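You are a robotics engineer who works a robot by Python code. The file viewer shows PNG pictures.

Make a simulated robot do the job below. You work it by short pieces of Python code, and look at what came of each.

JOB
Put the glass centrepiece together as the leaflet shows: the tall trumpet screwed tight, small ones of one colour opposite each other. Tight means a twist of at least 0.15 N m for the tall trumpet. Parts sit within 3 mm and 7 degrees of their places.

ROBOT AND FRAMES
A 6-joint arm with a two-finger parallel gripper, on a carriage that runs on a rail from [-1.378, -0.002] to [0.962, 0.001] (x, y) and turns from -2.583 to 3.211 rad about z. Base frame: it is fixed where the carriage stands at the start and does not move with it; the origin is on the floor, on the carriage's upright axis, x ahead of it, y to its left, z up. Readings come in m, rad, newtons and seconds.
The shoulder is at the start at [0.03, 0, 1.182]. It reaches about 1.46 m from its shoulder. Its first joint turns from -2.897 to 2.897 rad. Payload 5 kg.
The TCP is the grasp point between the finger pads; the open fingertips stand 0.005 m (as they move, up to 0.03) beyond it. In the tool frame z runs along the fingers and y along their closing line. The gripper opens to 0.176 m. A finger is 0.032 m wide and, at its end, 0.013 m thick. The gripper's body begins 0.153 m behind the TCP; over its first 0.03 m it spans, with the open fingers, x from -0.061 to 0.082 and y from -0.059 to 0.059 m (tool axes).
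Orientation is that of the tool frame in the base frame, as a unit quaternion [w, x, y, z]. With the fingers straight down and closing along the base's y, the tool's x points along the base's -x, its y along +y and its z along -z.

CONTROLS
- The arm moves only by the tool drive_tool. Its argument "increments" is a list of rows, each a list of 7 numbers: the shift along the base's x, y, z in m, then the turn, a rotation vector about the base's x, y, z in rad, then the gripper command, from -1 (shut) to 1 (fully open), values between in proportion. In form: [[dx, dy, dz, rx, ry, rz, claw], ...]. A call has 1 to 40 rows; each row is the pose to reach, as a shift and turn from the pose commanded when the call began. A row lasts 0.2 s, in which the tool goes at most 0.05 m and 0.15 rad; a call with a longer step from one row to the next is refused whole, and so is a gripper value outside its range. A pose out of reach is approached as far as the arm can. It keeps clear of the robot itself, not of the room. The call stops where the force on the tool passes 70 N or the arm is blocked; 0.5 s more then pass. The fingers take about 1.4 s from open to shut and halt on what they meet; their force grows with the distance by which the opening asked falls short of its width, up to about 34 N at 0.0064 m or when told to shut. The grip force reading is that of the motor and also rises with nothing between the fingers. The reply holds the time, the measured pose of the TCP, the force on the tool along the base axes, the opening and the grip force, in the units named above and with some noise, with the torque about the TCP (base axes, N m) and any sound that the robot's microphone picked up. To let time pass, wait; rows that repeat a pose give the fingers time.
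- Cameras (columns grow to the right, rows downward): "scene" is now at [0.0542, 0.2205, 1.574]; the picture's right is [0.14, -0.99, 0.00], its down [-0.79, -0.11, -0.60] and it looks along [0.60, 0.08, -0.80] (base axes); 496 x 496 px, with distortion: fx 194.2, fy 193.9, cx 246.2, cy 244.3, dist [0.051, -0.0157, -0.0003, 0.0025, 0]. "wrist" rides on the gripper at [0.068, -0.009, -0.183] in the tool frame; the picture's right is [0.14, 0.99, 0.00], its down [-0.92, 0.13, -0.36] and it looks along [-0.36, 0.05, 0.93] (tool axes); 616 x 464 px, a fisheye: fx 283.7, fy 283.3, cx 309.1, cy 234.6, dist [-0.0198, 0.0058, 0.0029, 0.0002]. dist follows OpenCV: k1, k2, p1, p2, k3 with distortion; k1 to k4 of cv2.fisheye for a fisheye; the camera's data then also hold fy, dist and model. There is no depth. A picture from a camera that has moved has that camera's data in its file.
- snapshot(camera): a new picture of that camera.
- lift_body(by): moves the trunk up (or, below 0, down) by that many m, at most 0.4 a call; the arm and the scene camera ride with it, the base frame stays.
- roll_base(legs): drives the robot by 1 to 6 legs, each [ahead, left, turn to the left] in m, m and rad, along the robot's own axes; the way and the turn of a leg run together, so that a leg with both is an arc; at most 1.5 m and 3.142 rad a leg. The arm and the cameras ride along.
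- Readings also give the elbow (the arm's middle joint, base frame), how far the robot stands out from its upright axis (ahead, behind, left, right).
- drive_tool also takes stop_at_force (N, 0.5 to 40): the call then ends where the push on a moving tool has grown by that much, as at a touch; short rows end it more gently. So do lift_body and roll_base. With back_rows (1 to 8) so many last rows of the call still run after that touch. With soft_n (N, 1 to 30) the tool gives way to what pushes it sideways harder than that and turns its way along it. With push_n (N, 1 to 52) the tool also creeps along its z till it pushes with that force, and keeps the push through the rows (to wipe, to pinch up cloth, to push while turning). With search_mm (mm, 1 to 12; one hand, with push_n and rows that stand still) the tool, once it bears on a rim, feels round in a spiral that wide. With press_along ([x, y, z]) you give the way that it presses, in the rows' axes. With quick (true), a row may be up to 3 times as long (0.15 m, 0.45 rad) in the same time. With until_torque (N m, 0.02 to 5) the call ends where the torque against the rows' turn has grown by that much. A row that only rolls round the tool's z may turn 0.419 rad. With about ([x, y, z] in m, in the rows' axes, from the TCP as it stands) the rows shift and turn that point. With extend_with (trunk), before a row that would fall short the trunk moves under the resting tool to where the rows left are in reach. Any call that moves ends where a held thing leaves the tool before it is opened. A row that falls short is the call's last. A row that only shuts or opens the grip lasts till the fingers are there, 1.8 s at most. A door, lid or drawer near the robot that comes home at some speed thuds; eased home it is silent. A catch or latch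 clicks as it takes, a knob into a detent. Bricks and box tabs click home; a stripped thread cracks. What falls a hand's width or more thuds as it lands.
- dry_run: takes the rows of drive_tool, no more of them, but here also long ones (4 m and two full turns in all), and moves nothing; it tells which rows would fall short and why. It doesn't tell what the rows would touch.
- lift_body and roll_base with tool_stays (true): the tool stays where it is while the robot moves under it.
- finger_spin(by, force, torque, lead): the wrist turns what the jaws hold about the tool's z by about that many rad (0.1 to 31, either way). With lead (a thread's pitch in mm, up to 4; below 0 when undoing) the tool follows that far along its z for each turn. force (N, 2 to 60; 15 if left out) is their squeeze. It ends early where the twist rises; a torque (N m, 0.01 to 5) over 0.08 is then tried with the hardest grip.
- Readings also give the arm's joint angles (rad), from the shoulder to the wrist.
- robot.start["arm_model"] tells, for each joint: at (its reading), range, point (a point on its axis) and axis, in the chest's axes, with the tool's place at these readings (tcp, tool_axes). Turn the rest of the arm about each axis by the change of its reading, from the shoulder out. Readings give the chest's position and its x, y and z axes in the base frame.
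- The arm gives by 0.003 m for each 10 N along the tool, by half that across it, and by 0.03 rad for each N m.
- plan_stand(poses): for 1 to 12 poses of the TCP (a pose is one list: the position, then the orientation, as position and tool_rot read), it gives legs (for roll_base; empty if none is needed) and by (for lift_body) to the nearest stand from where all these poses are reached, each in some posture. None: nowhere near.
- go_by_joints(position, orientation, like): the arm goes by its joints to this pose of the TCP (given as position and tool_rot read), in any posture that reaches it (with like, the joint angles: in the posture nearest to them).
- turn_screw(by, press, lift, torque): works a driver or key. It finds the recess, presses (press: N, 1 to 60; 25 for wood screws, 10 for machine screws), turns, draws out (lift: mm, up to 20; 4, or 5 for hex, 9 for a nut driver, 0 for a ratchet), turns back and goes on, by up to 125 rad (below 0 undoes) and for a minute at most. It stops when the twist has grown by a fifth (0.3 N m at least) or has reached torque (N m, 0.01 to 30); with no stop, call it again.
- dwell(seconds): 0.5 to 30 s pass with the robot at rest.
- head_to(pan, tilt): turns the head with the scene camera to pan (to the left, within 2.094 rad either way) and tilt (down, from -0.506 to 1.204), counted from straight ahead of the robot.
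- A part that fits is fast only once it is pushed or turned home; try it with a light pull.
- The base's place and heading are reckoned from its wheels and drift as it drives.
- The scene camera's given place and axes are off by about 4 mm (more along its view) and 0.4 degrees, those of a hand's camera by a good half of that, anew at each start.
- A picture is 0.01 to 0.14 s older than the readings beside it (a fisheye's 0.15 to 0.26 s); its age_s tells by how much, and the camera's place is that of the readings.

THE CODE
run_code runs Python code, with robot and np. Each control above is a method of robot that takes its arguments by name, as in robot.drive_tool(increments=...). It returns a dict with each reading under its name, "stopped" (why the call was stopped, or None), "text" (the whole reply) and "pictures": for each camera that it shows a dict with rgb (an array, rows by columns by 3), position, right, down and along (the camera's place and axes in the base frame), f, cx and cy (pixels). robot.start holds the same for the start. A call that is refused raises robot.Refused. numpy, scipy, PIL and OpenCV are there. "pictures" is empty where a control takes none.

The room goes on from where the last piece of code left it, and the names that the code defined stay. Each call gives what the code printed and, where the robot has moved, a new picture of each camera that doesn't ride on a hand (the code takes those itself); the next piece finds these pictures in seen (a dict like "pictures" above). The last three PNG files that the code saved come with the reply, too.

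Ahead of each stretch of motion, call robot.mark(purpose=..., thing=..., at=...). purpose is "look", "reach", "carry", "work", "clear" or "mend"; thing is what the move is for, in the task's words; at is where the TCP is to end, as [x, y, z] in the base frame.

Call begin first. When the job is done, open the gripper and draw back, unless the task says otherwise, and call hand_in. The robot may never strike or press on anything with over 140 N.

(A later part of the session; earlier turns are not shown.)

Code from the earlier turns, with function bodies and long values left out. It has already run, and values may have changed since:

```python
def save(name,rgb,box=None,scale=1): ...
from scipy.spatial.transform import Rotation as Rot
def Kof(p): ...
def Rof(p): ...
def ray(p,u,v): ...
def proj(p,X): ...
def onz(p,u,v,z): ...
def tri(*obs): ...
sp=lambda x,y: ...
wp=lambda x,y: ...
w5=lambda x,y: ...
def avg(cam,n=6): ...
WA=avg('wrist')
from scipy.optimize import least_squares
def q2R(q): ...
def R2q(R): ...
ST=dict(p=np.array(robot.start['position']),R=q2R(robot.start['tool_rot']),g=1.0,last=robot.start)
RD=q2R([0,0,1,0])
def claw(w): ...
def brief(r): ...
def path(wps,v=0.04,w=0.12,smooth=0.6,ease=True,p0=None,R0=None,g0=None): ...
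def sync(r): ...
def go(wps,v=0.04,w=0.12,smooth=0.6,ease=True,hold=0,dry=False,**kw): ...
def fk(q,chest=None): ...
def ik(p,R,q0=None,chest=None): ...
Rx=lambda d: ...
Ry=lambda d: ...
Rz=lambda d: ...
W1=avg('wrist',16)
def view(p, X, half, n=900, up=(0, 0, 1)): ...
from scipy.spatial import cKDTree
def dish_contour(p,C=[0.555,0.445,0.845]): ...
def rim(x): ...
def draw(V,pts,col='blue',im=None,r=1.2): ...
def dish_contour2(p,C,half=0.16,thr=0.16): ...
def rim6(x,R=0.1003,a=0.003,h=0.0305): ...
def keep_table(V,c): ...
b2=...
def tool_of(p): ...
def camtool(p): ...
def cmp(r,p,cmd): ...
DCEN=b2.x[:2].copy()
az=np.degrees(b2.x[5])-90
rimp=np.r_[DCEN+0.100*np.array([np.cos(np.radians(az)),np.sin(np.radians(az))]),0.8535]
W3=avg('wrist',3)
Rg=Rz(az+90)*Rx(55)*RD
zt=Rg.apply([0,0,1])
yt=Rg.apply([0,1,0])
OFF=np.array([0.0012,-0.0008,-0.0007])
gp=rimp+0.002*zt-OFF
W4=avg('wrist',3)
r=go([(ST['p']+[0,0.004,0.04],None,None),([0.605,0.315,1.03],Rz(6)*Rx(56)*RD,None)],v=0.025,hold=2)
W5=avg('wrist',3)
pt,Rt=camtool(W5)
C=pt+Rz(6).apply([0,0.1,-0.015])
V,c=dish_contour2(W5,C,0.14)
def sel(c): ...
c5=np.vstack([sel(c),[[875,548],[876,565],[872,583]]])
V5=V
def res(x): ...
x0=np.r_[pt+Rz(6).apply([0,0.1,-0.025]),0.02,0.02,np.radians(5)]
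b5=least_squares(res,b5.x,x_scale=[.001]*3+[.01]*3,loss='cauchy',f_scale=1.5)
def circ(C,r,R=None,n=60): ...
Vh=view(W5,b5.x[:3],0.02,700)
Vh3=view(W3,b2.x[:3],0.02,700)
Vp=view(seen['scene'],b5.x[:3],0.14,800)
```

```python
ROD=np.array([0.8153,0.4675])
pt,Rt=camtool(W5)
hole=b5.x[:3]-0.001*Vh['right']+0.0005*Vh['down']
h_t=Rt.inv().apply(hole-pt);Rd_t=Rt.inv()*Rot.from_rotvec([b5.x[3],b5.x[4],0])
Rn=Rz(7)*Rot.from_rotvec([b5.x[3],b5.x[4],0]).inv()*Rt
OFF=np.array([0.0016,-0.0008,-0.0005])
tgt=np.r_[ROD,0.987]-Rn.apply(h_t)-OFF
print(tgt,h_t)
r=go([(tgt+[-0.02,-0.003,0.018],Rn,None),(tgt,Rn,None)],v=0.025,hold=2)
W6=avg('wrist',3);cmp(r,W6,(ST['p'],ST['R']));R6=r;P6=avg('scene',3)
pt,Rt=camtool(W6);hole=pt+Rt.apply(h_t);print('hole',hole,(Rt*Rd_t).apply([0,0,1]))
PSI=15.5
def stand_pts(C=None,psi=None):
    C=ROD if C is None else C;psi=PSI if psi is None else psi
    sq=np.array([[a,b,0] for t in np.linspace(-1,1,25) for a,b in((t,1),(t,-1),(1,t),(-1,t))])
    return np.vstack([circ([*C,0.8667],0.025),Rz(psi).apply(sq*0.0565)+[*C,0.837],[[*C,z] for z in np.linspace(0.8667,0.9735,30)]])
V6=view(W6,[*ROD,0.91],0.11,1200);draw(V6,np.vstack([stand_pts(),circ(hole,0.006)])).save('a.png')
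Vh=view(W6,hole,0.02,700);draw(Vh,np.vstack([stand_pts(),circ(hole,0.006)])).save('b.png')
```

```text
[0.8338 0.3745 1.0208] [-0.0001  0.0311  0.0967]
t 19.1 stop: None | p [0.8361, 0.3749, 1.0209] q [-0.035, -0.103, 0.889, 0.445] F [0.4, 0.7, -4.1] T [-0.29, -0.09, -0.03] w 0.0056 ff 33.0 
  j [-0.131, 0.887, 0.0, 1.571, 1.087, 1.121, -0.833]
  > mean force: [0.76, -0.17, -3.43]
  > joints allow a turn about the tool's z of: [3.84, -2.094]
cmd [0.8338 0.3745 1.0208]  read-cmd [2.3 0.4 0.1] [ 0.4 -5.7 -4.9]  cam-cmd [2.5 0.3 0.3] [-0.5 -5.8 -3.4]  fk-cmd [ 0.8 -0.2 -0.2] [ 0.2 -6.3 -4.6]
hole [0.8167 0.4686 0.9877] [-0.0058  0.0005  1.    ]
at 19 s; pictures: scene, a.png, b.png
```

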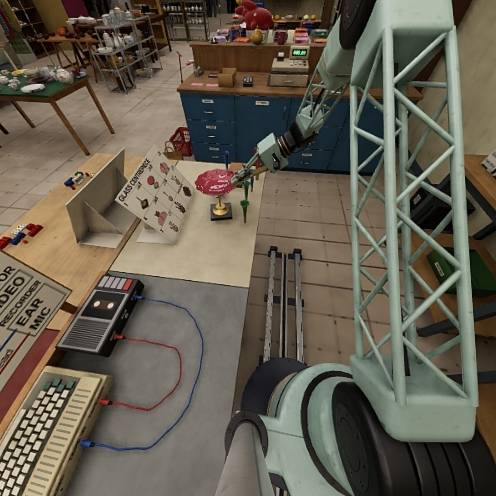

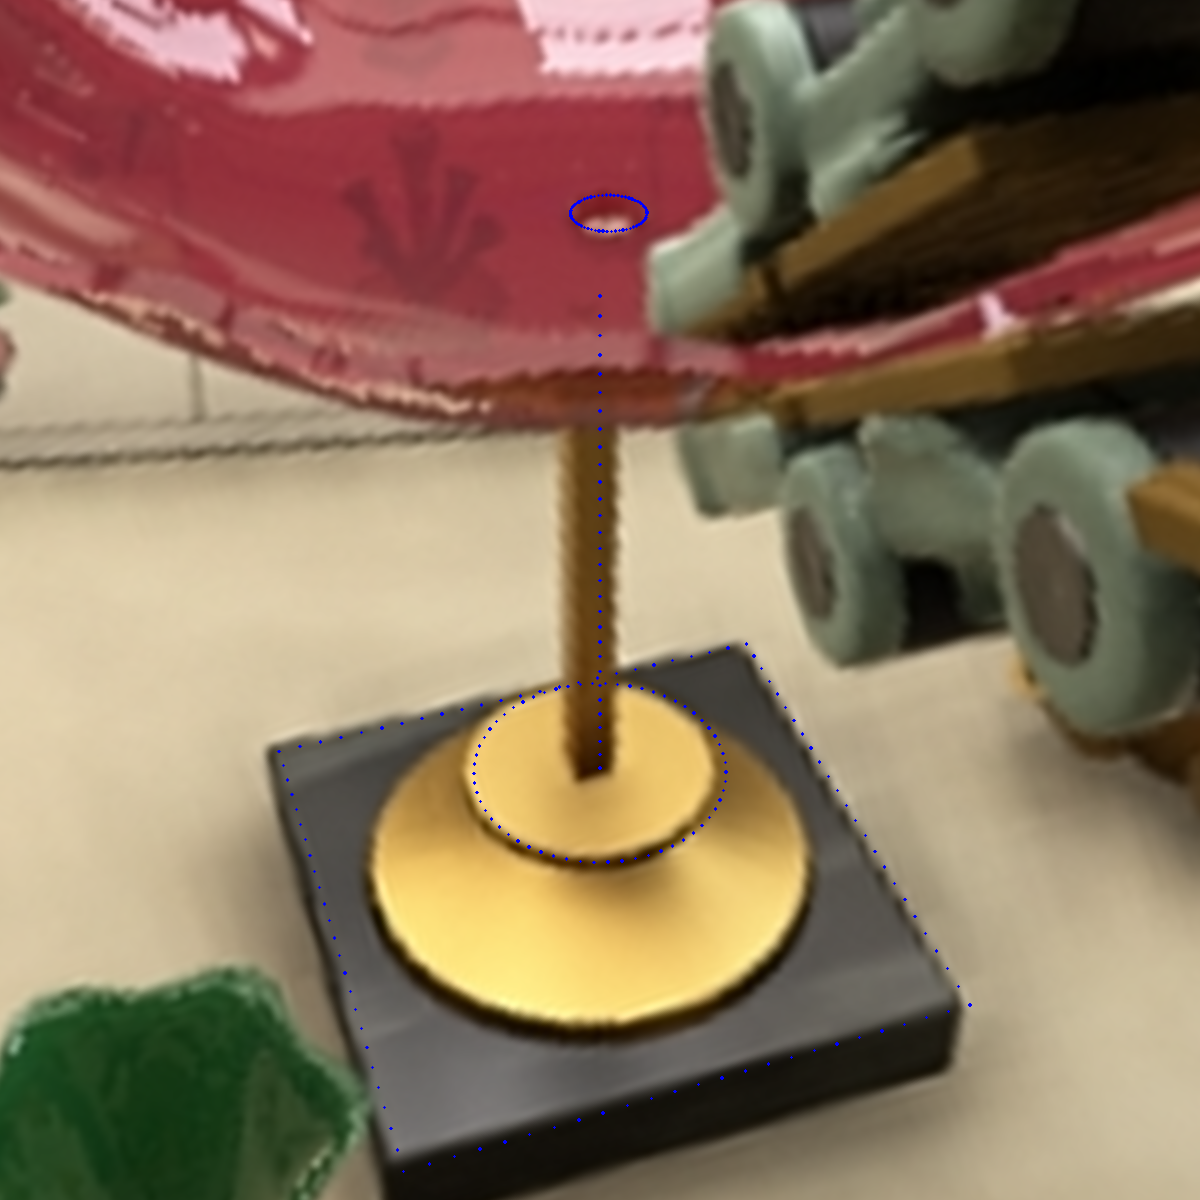

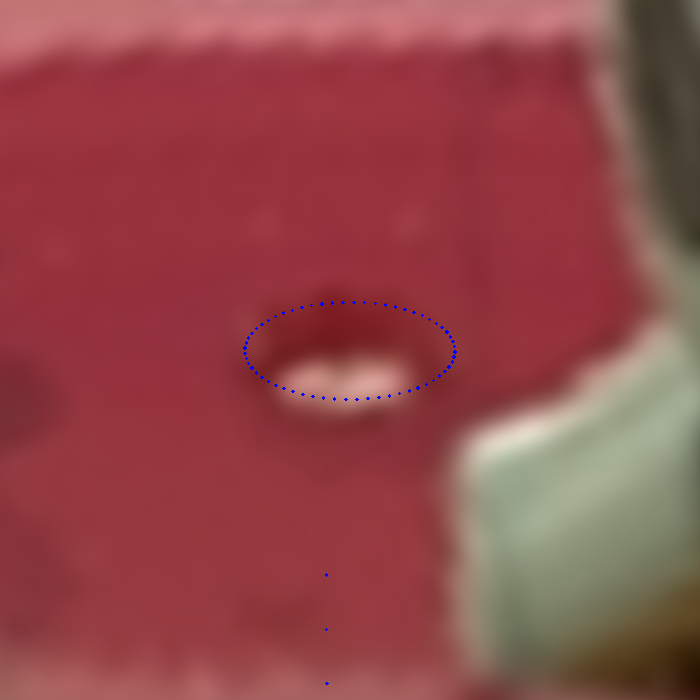

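```python
rod6=onz(V6,590,769,0.8667);print(rod6,onz(V6,*proj(V6,[*ROD,0.8667])[0],0.8667),proj(V6,[*ROD,0.8667]))
d=np.r_[rod6[:2]-hole[:2]+[0.0003,0],0];print(d)
p1=ST['p']+d
r=go([(p1+[0,0,-0.005],None,None),(p1+[0,0,-0.023],None,None)],v=0.004,smooth=0.3,hold=2,stop_at_force=3)
W7=avg('wrist',3);cmp(r,W7,(ST['p'],ST['R']))
pt,Rt=camtool(W7);hole=pt+Rt.apply(h_t);print('hole',hole)
V7=view(W7,[*ROD,0.91],0.09,1000);Vh=view(W7,hole,0.025,1000)
save('a.png',np.hstack([np.array(draw(V7,np.vstack([stand_pts(rod6[:2]),circ(hole,0.006)]))),np.array(draw(Vh,np.vstack([stand_pts(rod6[:2]),circ(hole,0.006)])))]))
```

```text
[0.8133 0.4674 0.8667] [0.8153 0.4675 0.8667] [[600.     768.0718]]
[-0.0031 -0.0012  0.    ]
t 21.5 stop: None | p [0.8318, 0.3718, 0.9973] q [-0.038, -0.101, 0.889, 0.444] F [-0.5, -0.9, -3.4] T [-0.3, -0.04, 0.0] w 0.0056 ff 33.0 
  j [-0.129, 0.911, 0.0, 1.578, 1.096, 1.11, -0.857]
  > mean force: [0.42, 0.25, -3.66]
  > joints allow a turn about the tool's z of: [3.84, -2.094]
cmd [0.8307 0.3732 0.9978]  read-cmd [ 1.1 -1.4 -0.5] [-2.2  1.2 -5.7]  cam-cmd [ 1.5 -1.5  1.2] [-1.1  1.6 -5.6]  fk-cmd [ 1.3 -1.2 -0.3] [-1.5  0.3 -5.2]
hole [0.8125 0.4656 0.9657]
at 22 s; pictures: scene, a.png
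```

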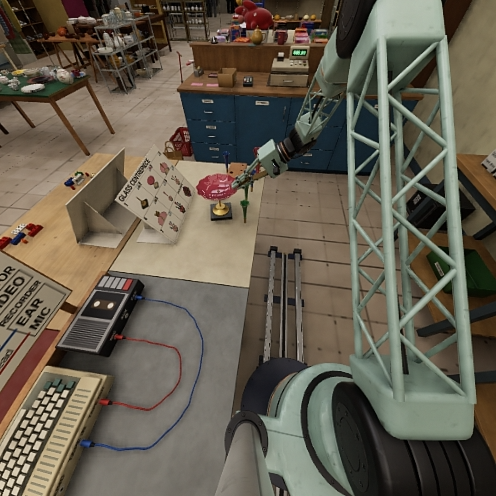

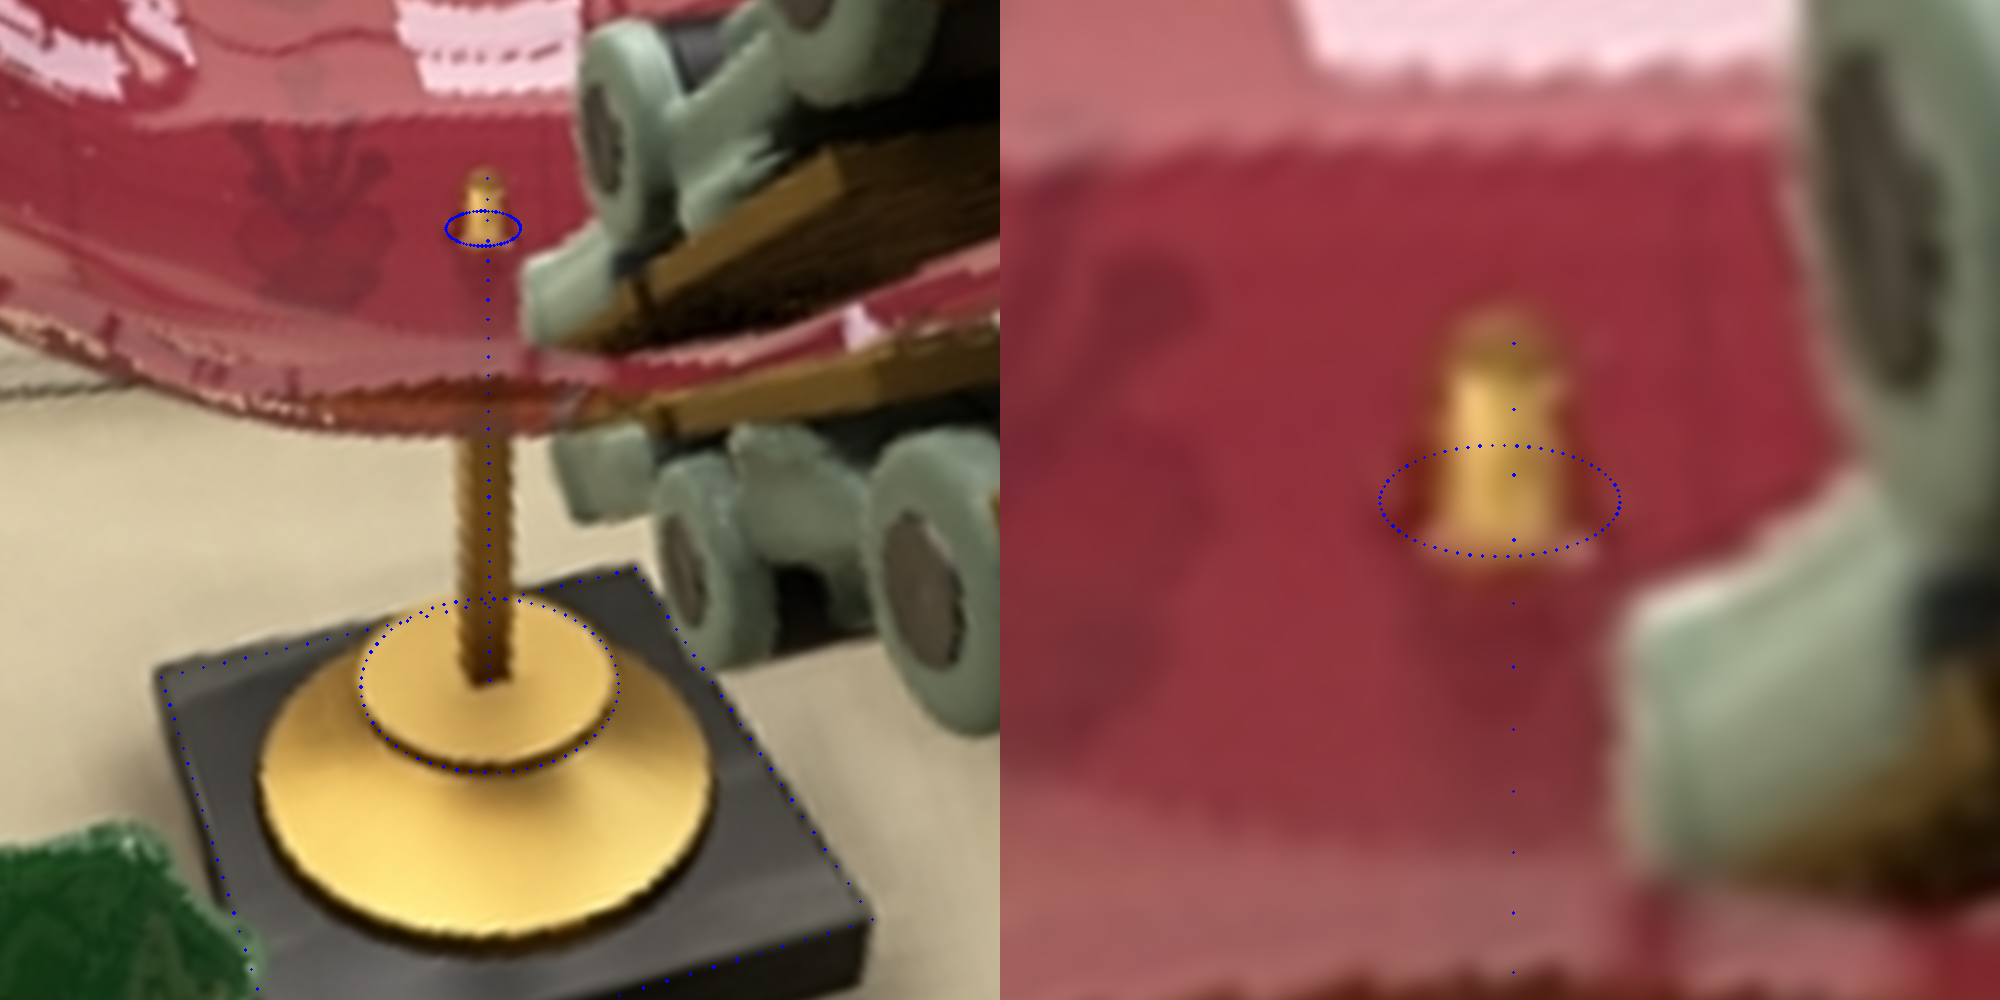

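```python
p1=ST['p'].copy()
r=go([(p1+[0,0.0003,-0.097],None,None)],v=0.005,hold=2,stop_at_force=3)
W8=avg('wrist',3);cmp(r,W8,(ST['p'],ST['R']))
pt,Rt=camtool(W8);hole=pt+Rt.apply(h_t);print('hole',hole)
V8=view(W8,[*ROD,0.89],0.13,1200)
def rimT(C,R,p0):
    return C+R.apply(rim6(np.array([0,0,0,0,0,p0])))
draw(V8,np.vstack([stand_pts(rod6[:2]),circ(hole,0.006),rimT(hole,Rt*Rd_t,b5.x[5])[::10]])).save('a.png')
```

```text
t 26.3 stop: stopped in row 21: the force on the tool changed by as much as was asked; the commanded pose now lies on the row's line, as far along as the tool got | p [0.8327, 0.3742, 0.908] q [-0.039, -0.102, 0.889, 0.445] F [0.6, 0.5, -2.4] T [-0.19, 0.0, 0.03] w 0.0056 ff 32.8 
  j [-0.131, 1.019, 0.0, 1.569, 1.143, 1.068, -0.956]
  > joints allow a turn about the tool's z of: [3.84, -1.92]
  > stopped in row 21: the force on the tool changed by as much as was asked; the commanded pose now lies on the row's line, as far along as the tool got
cmd [0.8327 0.3742 0.908 ]  read-cmd [0. 0. 0.] [0. 0. 0.]  cam-cmd [-0.5 -0.8 -0.7] [ 0.4 -2.4  1. ]  fk-cmd [-1.5 -0.3 -0.8] [-0.1  0.  -0.6]
hole [0.8123 0.4673 0.874 ]
at 26 s; pictures: scene, a.png
```

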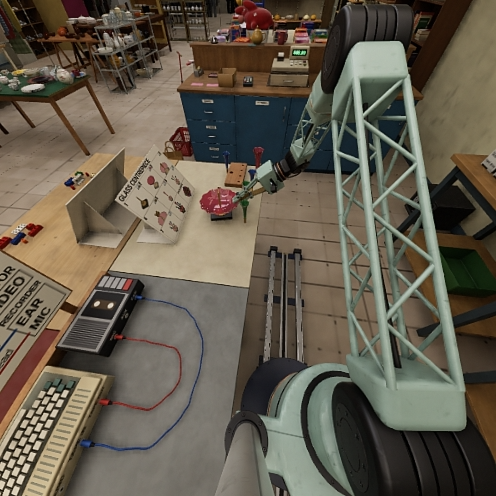

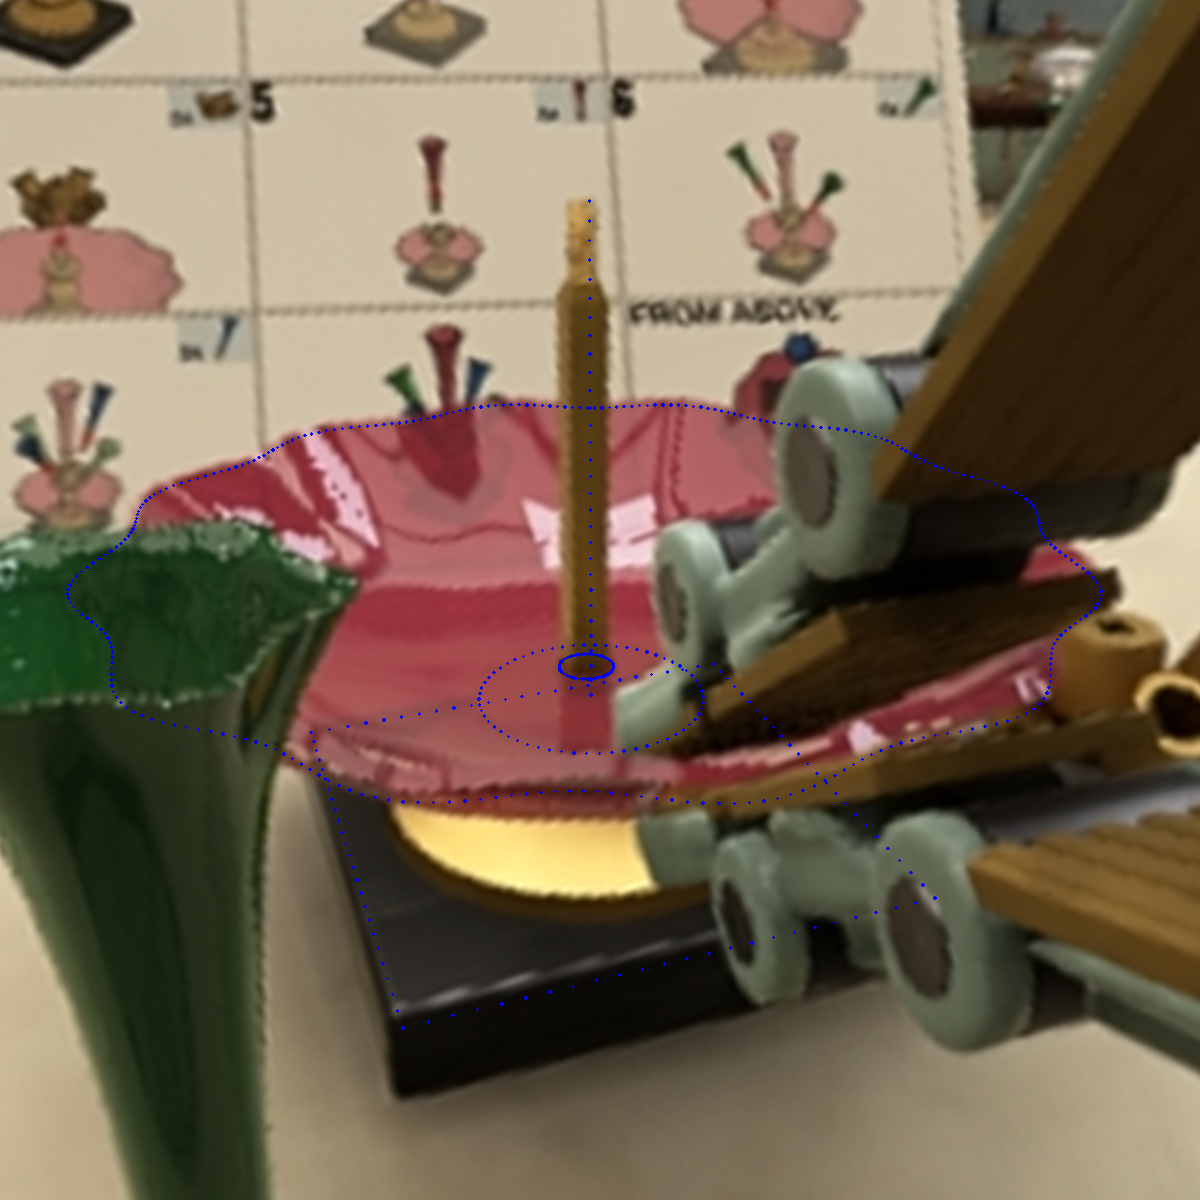

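```python
zt=ST['R'].apply([0,0,1]);p1=ST['p']+[0,0,-0.001]
robot.mark(purpose='clear',thing='dish',at=[float(x) for x in p1-0.06*zt])
r=go([(p1,None,claw(0.022))],v=0.0006,hold=2)
r=go([(p1-0.06*zt,None,None)],v=0.02,hold=1)
W9=avg('wrist',3);cmp(r,W9,(ST['p'],ST['R']))
V9,c=dish_contour2(W9,[*ROD,0.89],0.14)
draw(V9,np.vstack([stand_pts(rod6[:2]),rimT(np.r_[rod6[:2],0.872],Rz(7),b5.x[5])[::10]])).save('a.png')
def Rside(yaw,tilt):  # closing line level, camera above; yaw 0 = pointing along +y
    return Rz(yaw)*Rx(tilt)*Rz(-90)*RD
poses=[[1.24,0.305,0.86,*R2q(Rside(0,50))],[1.204,0.515,0.96,*R2q(RD)],[1.15,0.31,1.0,*R2q(RD)]]
for a in (15,105,195,285):
    ax=Rz(a).apply([.5,0,.866]);poses.append([*(np.r_[ROD,0.92]+Rz(a).apply([.022,0,0])+0.19*ax),*R2q(Rz(a)*Ry(30)*Rz(-a)*RD)])
print(robot.plan_stand(poses=[[float(x) for x in p] for p in poses])['text'])
for bx in (0.25,0.3):
    for p in poses: print(bx,ik(p[:3],q2R(p[3:]),q0=[-.5,.5,0,1.7,0,1,0],chest=[bx,0,1.1818]))
```

```text
t 28.3 stop: None | p [0.8313, 0.3723, 0.9074] q [-0.039, -0.104, 0.889, 0.445] F [0.4, 0.6, -0.3] T [-0.01, 0.01, 0.0] w 0.0219 ff 0.1 
  j [-0.129, 1.019, 0.0, 1.567, 1.141, 1.072, -0.96]
  > mean force: [-0.05, 0.13, 0.13]
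  > joints allow a turn about the tool's z of: [3.84, -1.92]
t 29.9 stop: None | p [0.84, 0.3265, 0.9431] q [-0.039, -0.104, 0.889, 0.445] F [-0.3, -0.5, -0.9] T [-0.02, 0.01, 0.02] w 0.0219 ff 0.0 
  j [-0.075, 0.981, 0.0, 1.56, 1.082, 1.119, -0.929]
  > joints allow a turn about the tool's z of: [3.84, -2.094]
cmd [0.8423 0.3272 0.9431]  read-cmd [-2.3 -0.7  0. ] [ 0.2 -1.8  3.6]  cam-cmd [-0.8 -0.7 -0.4] [ 0.7 -2.   3.6]  fk-cmd [-1.3 -0.6  0.5] [ 3.  -2.7  3.2]
legs: [[0.2987, 0.0004, 0.0], [0.0, 0.0, 0.262]]
by: 0.1
0.25 (array([-0.052,  1.167,  0.   ,  1.248,  1.092,  1.04 ,  0.879]), 0.0)
0.25 (array([-0.508,  1.119,  0.   ,  0.83 ,  0.   ,  1.193,  0.508]), 0.0)
0.25 (array([-0.342,  0.851,  0.   ,  1.355,  0.   ,  0.936,  0.342]), 0.0)
0.25 (array([-0.589,  0.897,  0.   ,  1.157,  0.162,  1.588,  0.551]), 0.0)
0.25 (array([-1.014,  0.749,  0.   ,  1.485, -0.388,  1.304,  1.193]), 0.0)
0.25 (array([-0.985,  0.314,  0.   ,  2.416, -1.56 ,  0.337,  2.474]), 0.0)
0.25 (array([-0.308,  0.478,  0.   ,  2.071,  0.822,  0.751, -0.351]), 0.0)
0.3 (array([-0.055,  1.109,  0.   ,  1.413,  1.154,  0.991,  0.765]), 0.0)
0.3 (array([-0.532,  1.029,  0.   ,  1.04 ,  0.   ,  1.073,  0.532]), 0.0)
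0.3 (array([-0.361,  0.788,  0.   ,  1.499,  0.   ,  0.855,  0.361]), 0.0)
0.3 (array([-0.619,  0.832,  0.   ,  1.303,  0.176,  1.504,  0.563]), 0.0)
0.3 (array([-1.064,  0.715,  0.   ,  1.558, -0.371,  1.281,  1.246]), 0.0)
0.3 (array([-1.078,  0.289,  0.   ,  2.466, -1.545,  0.373,  2.55 ]), 0.0)
0.3 (array([-0.334,  0.429,  0.   ,  2.174,  0.879,  0.705, -0.399]), 0.0)
at 30 s; pictures: scene, a.png
```

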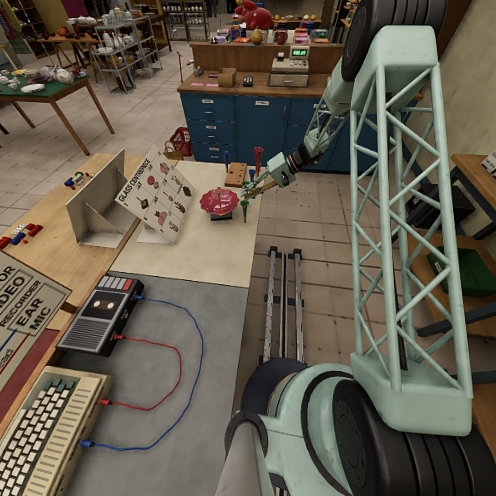

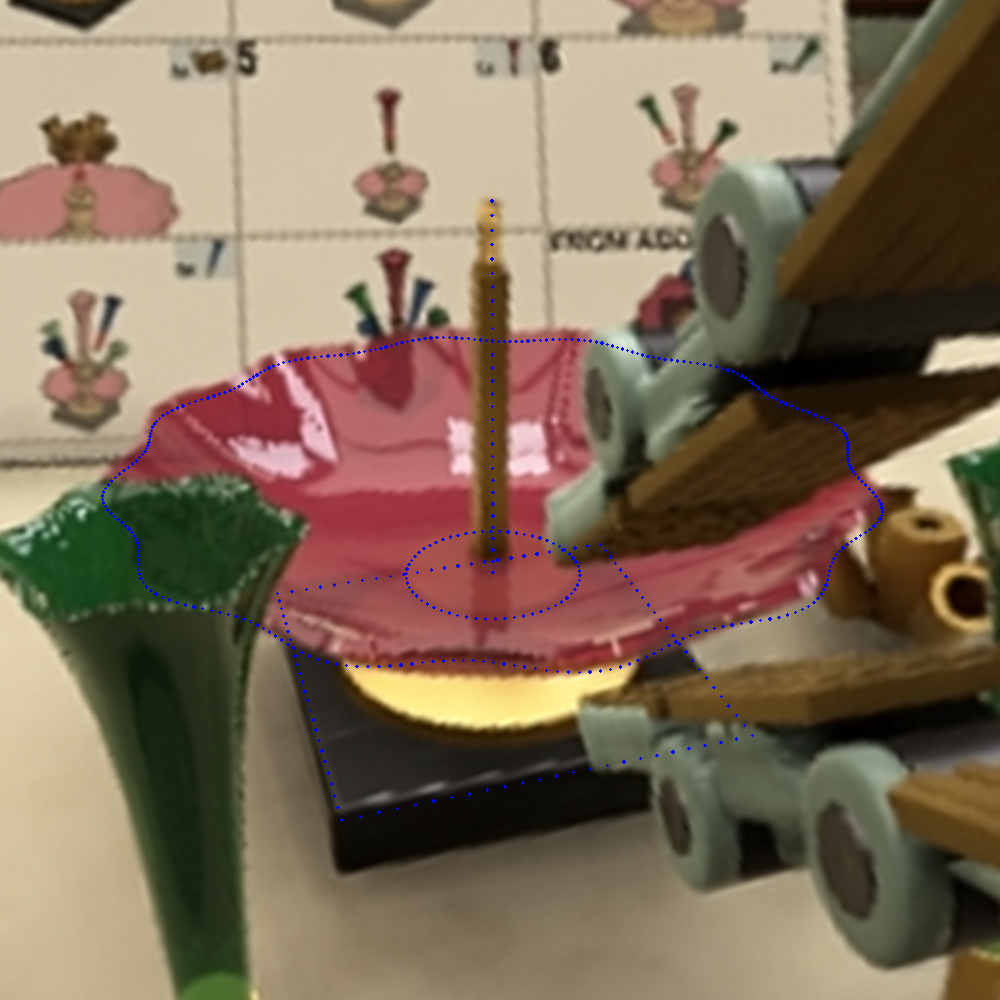

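```python
def dry(poses):
    rows=[[*map(float,np.array(p)-ST['p']),*map(float,(R*ST['R'].inv()).as_rotvec()),0.] for p,R in poses]
    return robot.dry_run(increments=rows)['text']
for bx in (0.25,):
    sh=np.array([bx,0,0])
    for p in poses:
        print(bx,np.round(p[:3],3),dry([([0.75,0.25,1.15],RD),(np.array(p[:3])-sh,q2R(p[3:]))]))
    print(dry([([0.75,0.25,1.15],RD),(np.array([1.204,0.515,1.12])-sh,RD)]))
    print(dry([([0.75,0.25,1.15],RD),(np.array([.815,0.468,1.2])-sh,RD)]))
```

```text
0.25 [1.24  0.305 0.86 ] every row is in reach
0.25 [1.204 0.515 0.96 ] every row is in reach
0.25 [1.15 0.31 1.  ] every row is in reach
0.25 [0.928 0.498 1.085] every row is in reach
0.25 [0.785 0.581 1.085] every row is in reach
0.25 [0.702 0.437 1.085] would fall short: row 2 (row 2: the arm would meet the robot's body; short by 0.21 m and 0.332 rad; the last pose is in reach with the trunk moved by 0.15 m; with extend_with the robot looks for a place from which the rows are in reach)
0.25 [0.846 0.354 1.085] every row is in reach
every row is in reach
would fall short: row 2 (row 2: the arm would meet the robot's body; short by 0.03 m and 0.0 rad; the last pose is in reach with the trunk moved by 0.05 m; with extend_with the robot looks for a place from which the rows are in reach)
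at 30 s; pictures: scene
```

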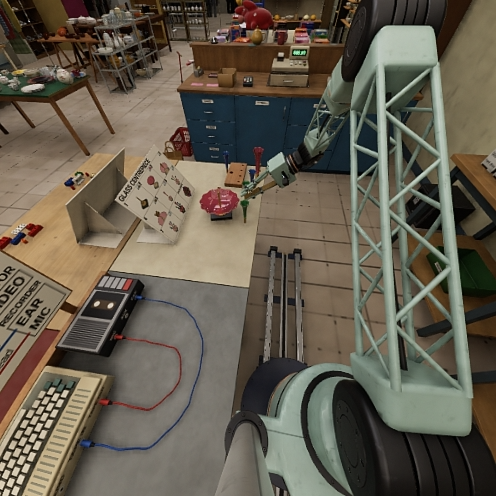

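```python
def test(bx,th,lst):
    for n,p,R in lst:
        T=Rz(-np.degrees(th));print(bx,th,n,dry([([0.75,0.25,1.15],RD),(T.apply(np.array(p)-[bx,0,0]),T*R)])[:150])
lst=[(str(np.round(p[:3],2)),p[:3],q2R(p[3:])) for p in poses]+[('above',[.815,.468,1.22],RD),('blue up',[1.204,.515,1.15],RD)]
a=195;ax=Rz(a).apply([.5,0,.866]);lst.append(('pre195',np.r_[ROD,0.92]+Rz(a).apply([.022,0,0])+0.26*ax,Rz(a)*Ry(30)*Rz(-a)*RD))
a=105;ax=Rz(a).apply([.5,0,.866]);lst.append(('pre105',np.r_[ROD,0.92]+Rz(a).apply([.022,0,0])+0.26*ax,Rz(a)*Ry(30)*Rz(-a)*RD))
test(0.25,0.45,lst)
```

```text
0.25 0.45 [1.24 0.3  0.86] every row is in reach
0.25 0.45 [1.2  0.52 0.96] every row is in reach
0.25 0.45 [1.15 0.31 1.  ] every row is in reach
0.25 0.45 [0.93 0.5  1.08] every row is in reach
0.25 0.45 [0.79 0.58 1.08] every row is in reach
0.25 0.45 [0.7  0.44 1.08] would fall short: row 2 (row 2: the arm would meet the robot's body; short by 0.036 m and 0.14 rad; the last pose is in reach with the trunk moved by 
0.25 0.45 [0.85 0.35 1.08] every row is in reach
0.25 0.45 above every row is in reach
0.25 0.45 blue up every row is in reach
0.25 0.45 pre195 would fall short: row 2 (row 2: the arm would meet the robot's body; short by 0.083 m and 0.297 rad; the last pose is in reach with the trunk moved by
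0.25 0.45 pre105 every row is in reach
at 30 s; pictures: scene
```

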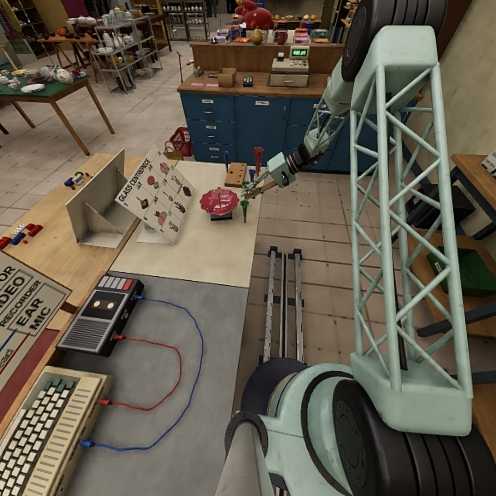

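```python
def Rgrip(camaz,beta):  # hand above an upright part, camera toward azimuth camaz, leaning beta toward the camera
    return Rz(camaz)*Ry(beta)*Rz(180)*RD
def sockR(a,t=30): return Rz(a)*Ry(t)*Rz(-a)
lst=[('spacer',[1.24,.305,.85],Rside(0,50)),('blue2',[1.204,.515,.95],Rgrip(180,12)),('blue2up',[1.204,.515,1.2],Rgrip(180,12)),('above',[.815,.468,1.24],RD)]
for a,cams in ((195,(105,150,195)),(105,(105,150,195)),(15,(105,285,330)),(285,(195,285))):
    for cz in cams:
        lst.append((f'pre{a}/{cz}',np.r_[ROD,0.92]+Rz(a).apply([.022,0,0])+0.19*sockR(a).apply([0,0,1]),sockR(a)*Rgrip(cz,12)))
test(0.2,0.45,lst)
```

```text
0.2 0.45 spacer every row is in reach
0.2 0.45 blue2 every row is in reach
0.2 0.45 blue2up every row is in reach
0.2 0.45 above every row is in reach
0.2 0.45 pre195/105 would fall short: row 2 (row 2: joint 6 at its end (1 is at the shoulder); short by 0.025 m and 0.332 rad; another posture of the arm reaches the last
0.2 0.45 pre195/150 would fall short: row 2 (row 2: joint 6 at its end (1 is at the shoulder); short by 0.008 m and 0.07 rad; another posture of the arm reaches the last 
0.2 0.45 pre195/195 every row is in reach
0.2 0.45 pre105/105 every row is in reach
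0.2 0.45 pre105/150 every row is in reach
0.2 0.45 pre105/195 every row is in reach
0.2 0.45 pre15/105 every row is in reach
0.2 0.45 pre15/285 every row is in reach
0.2 0.45 pre15/330 every row is in reach
0.2 0.45 pre285/195 every row is in reach
0.2 0.45 pre285/285 every row is in reach
at 30 s; pictures: scene
```

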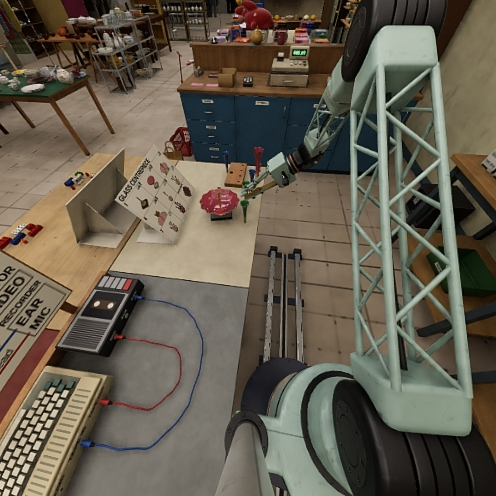

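```python
robot.mark(purpose='reach',thing='brass spacer',at=[1.24,0.305,0.85])
zt=ST['R'].apply([0,0,1])
Rs=Rside(12,50)
wps=[(ST['p']-0.09*zt+[0,0,0.02],None,None),([0.98,0.14,1.04],Rs,claw(0.065))]
r=go(wps,v=0.04,w=0.13,smooth=0.7,hold=1)
W10=avg('wrist',2);P10=avg('scene',2);R10=r;cmp(r,W10,(ST['p'],ST['R']))
r=robot.roll_base(legs=[[0.2,0,0]]);brief(r);print(r['robot x, y, heading'])
r=robot.roll_base(legs=[[0,0,0.4]],tool_stays=True);brief(r);print(r['robot x, y, heading'],r['chest position'],r['chest axes']);sync(r)
W11=avg('wrist',2);R11=r
save('a.png',W10['rgb'],None,2);save('b.png',W11['rgb'],None,2)
```

```text
t 33.9 stop: None | p [0.9781, 0.1393, 1.0401] q [-0.328, 0.568, 0.706, 0.267] F [0.7, -0.5, 0.3] T [-0.06, -0.01, 0.04] w 0.0646 ff 0.1 
  j [0.11, 1.051, 0.0, 1.08, 0.826, 1.435, 0.941]
  > joints allow a turn about the tool's z of: [1.92, -3.84]
cmd [0.98 0.14 1.04]  read-cmd [-1.9 -0.7  0.1] [ 1.6 -4.1  4.3]  cam-cmd [ 0.1 -2.4  0.5] [ 3.2 -3.9  6. ]  fk-cmd [-1.8 -0.4  0.2] [ 3.3 -3.7  5. ]
t 35.8 stop: None | p [1.1784, 0.1376, 1.0399] q [-0.328, 0.568, 0.706, 0.267] F [-0.2, 0.6, 0.1] T [0.01, 0.02, -0.04] w 0.0646 ff 0.1 
  j [0.11, 1.051, 0.0, 1.08, 0.826, 1.435, 0.939]
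[0.2026, -0.0009, -0.006]
t 39.6 stop: None | p [1.1777, 0.1399, 1.0396] q [-0.331, 0.566, 0.706, 0.268] F [-0.5, 0.0, 0.0] T [0.03, 0.03, 0.04] w 0.0646 ff 0.0 
  j [0.522, 1.059, 0.0, 1.063, 0.822, 1.452, 0.937]
[0.1978, 0.0046, 0.393] [0.1998, 0.0002, 1.1809] [[0.9209, 0.3897, 0.0], [-0.3897, 0.9209, 0.0], [0.0, 0.0, 1.0]]
at 40 s; pictures: scene, a.png, b.png
```

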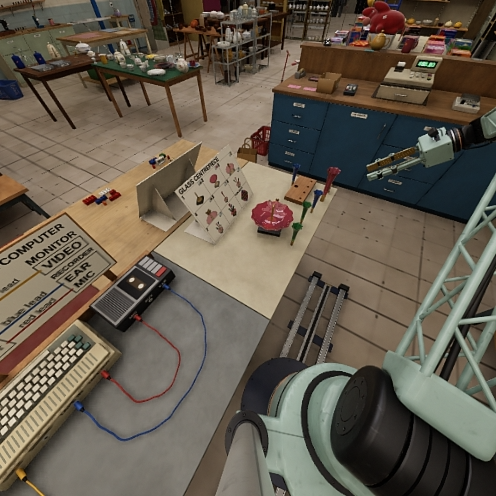

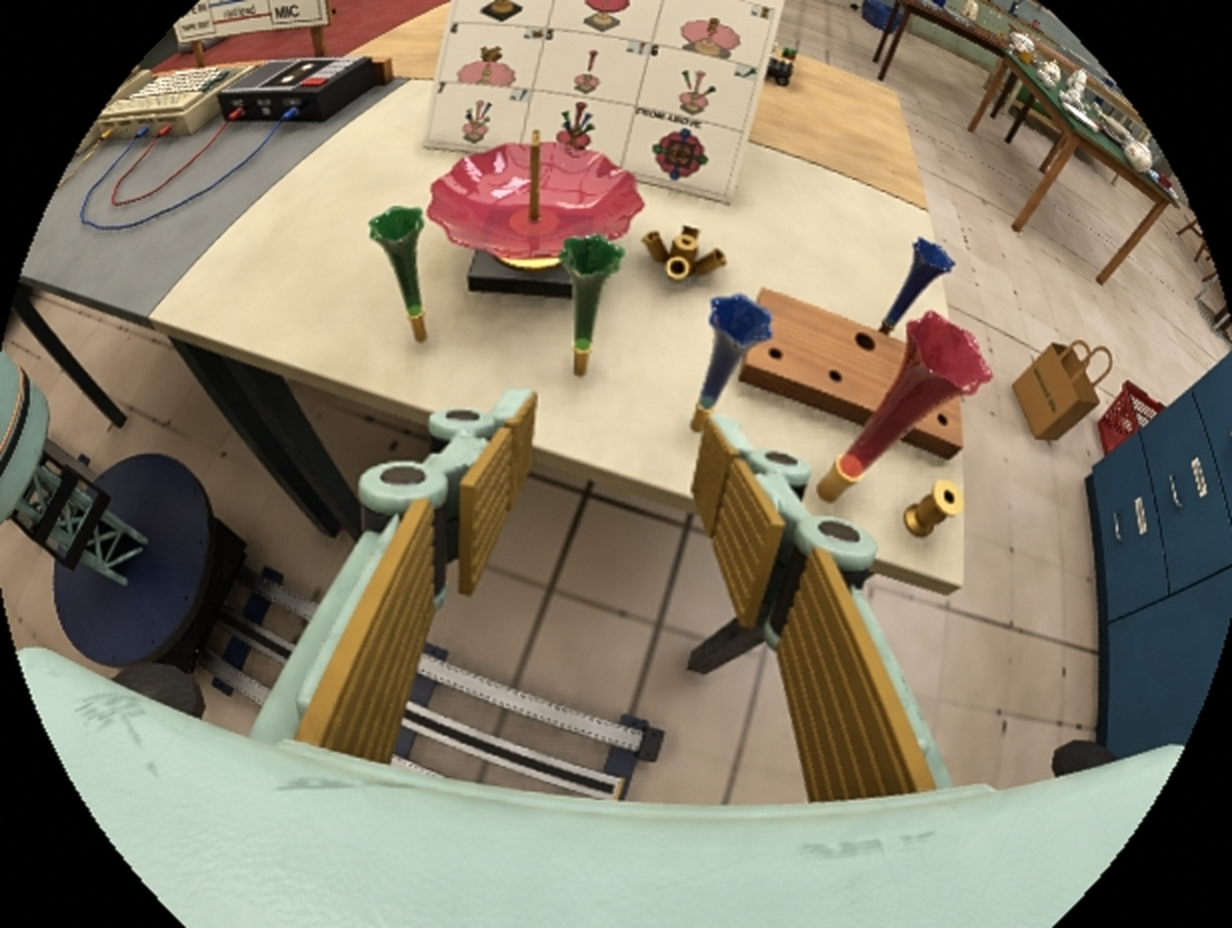

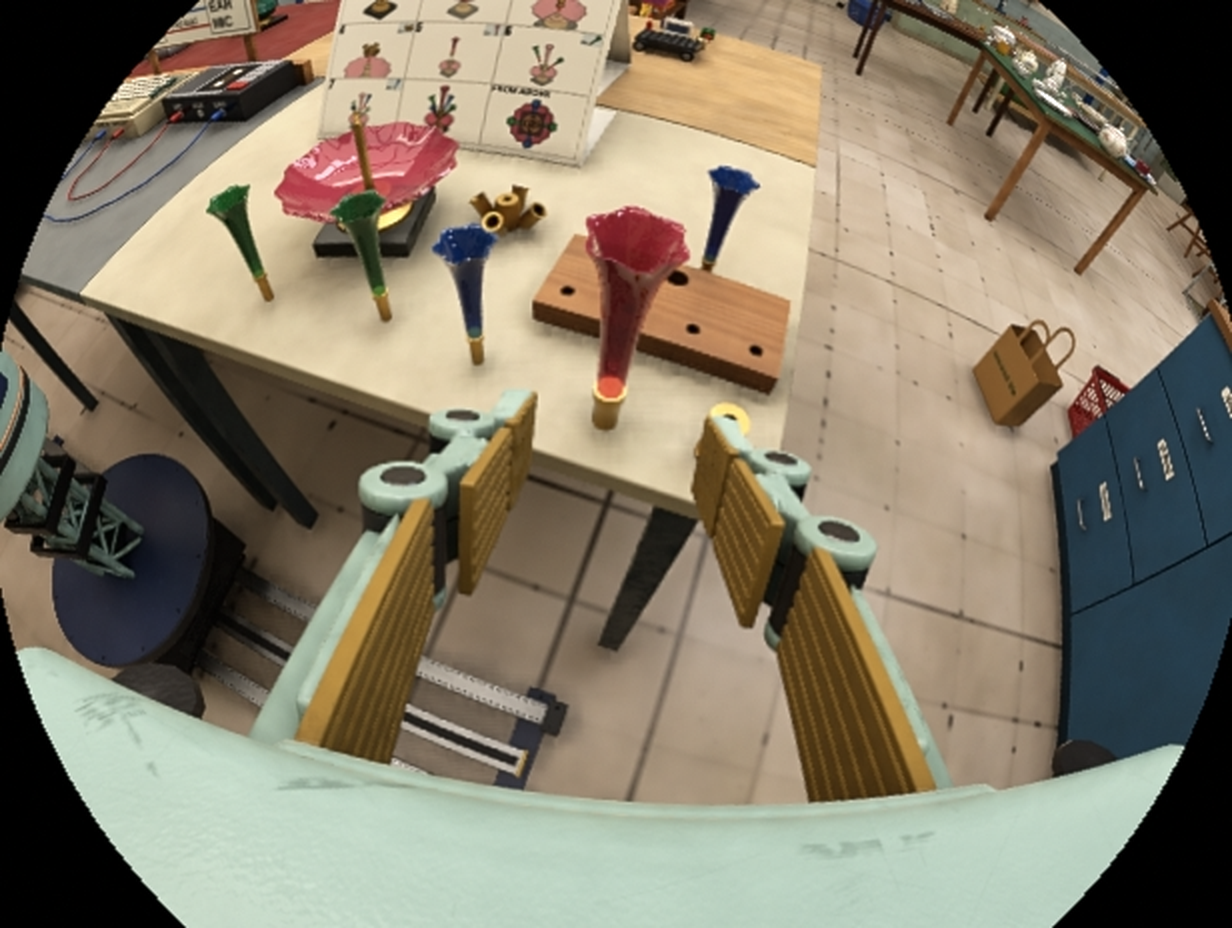

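```python
def montage(name,Vs,pts=None,cols=3):
    ims=[np.array(draw(V,pts)) if pts is not None else V['rgb'].astype(np.uint8) for V in Vs]
    while len(ims)%cols and len(ims)>cols: ims.append(ims[0]*0)
    save(name,np.vstack([np.hstack(ims[i:i+cols]) for i in range(0,len(ims),cols)]))
Vsp=[view(p,[1.24,0.305,0.845],0.04,600) for p in (WA,W10,W11)]
montage('a.png',Vsp)
Vl=[view(p,[0.90,0.76,1.03],0.07,600) for p in (W1,W10,W11)]
montage('b.png',Vl)
```

```text
at 40 s; pictures: a.png, b.png
```

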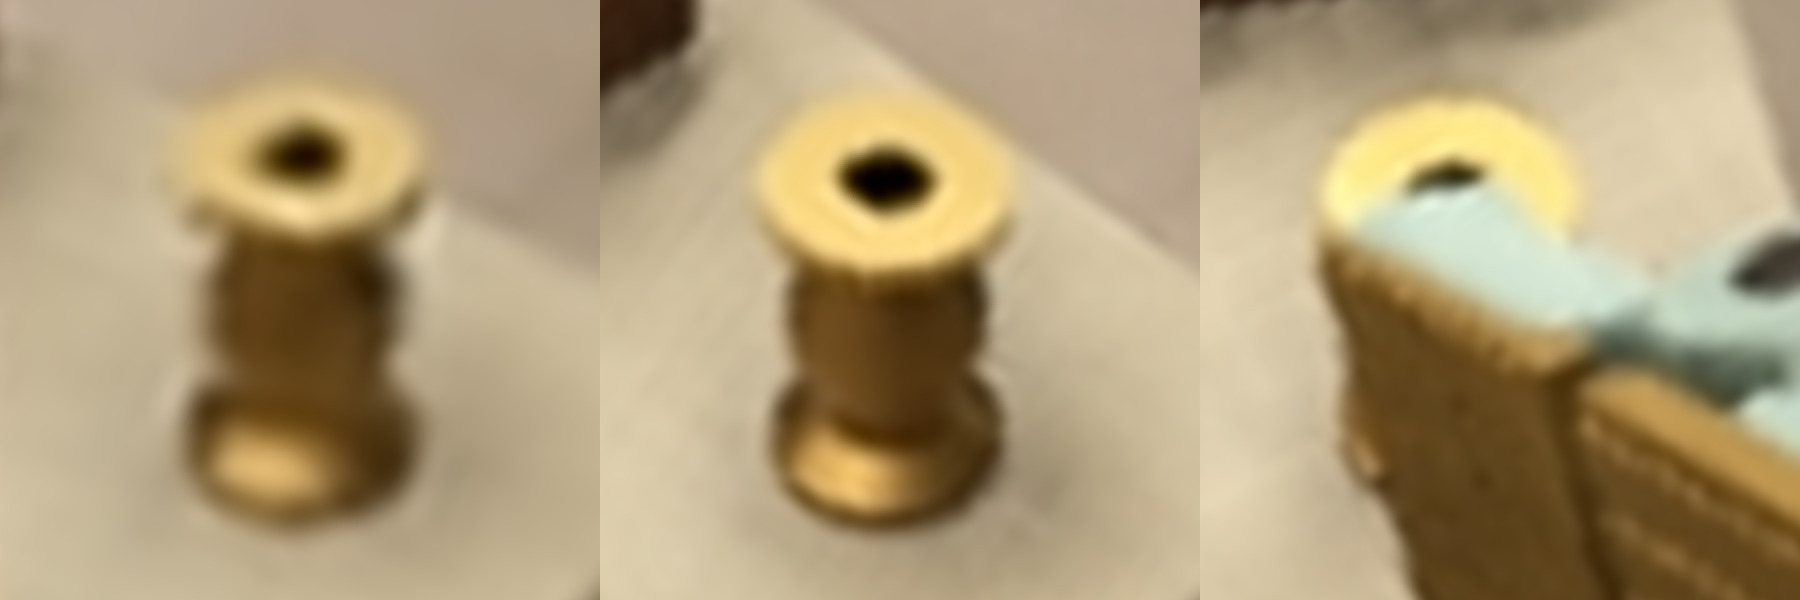

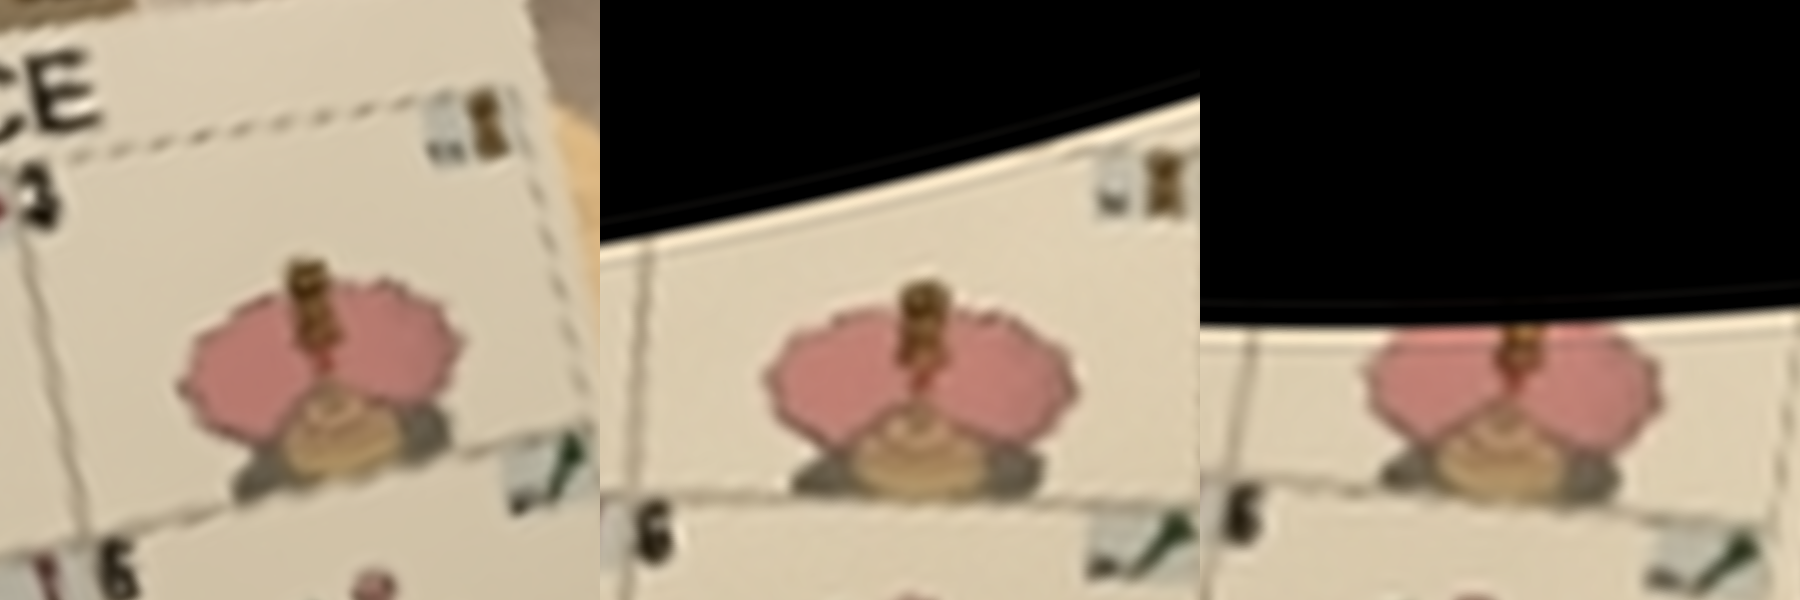

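```python
top,_=tri((Vsp[0],300,156),(Vsp[1],287,181),(Vsp[2],251,193));print(top,_,onz(Vsp[2],251,193,0.871),onz(Vsp[1],287,181,0.871))
SP=onz(Vsp[2],251,193,0.871)
Rs=Rside(12,48);zt=Rs.apply([0,0,1])
gp=SP+[0,0,-0.011];pre=gp-0.07*zt
go([(pre+[0,-0.02,0.03],Rs,claw(0.06)),(pre,Rs,claw(0.06)),(gp,Rs,None)],dry=True)
r=go([(pre+[0,-0.02,0.03],Rs,claw(0.06)),(pre,Rs,claw(0.06))],v=0.03,hold=2)
W12=avg('wrist',2);cmp(r,W12,(ST['p'],ST['R']))
V=view(W12,SP+[0,0,-0.025],0.05,900)
draw(V,np.vstack([circ(SP,0.016),circ(SP-[0,0,0.05],0.016)])).save('a.png');V12=V
save('b.png',W12['rgb'],None,2)
```

```text
[1.2328 0.3    0.8756] [0.0002, 0.0005, 0.0003] [1.2335 0.3039 0.871 ] [1.2358 0.3029 0.871 ]
9 every row is in reach
t 42.0 stop: None | p [1.2446, 0.2529, 0.908] q [-0.316, 0.574, 0.71, 0.257] F [-0.3, -0.6, 0.3] T [-0.03, -0.01, -0.02] w 0.0611 ff 0.1 
  j [0.401, 1.286, 0.0, 0.796, 0.838, 1.377, 1.049]
  > mean force: [0.3, 0.11, -0.56]
  > joints allow a turn about the tool's z of: [1.92, -4.014]
cmd [1.2443 0.2531 0.9068]  read-cmd [ 0.3 -0.2  1.2] [ 1.9 -1.8  0.6]  cam-cmd [ 0.2 -0.4  0.4] [ 3.9 -0.4 -0.3]  fk-cmd [0.6 1.2 0.5] [ 4.  -3.7  0.7]
at 42 s; pictures: scene, a.png, b.png
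```

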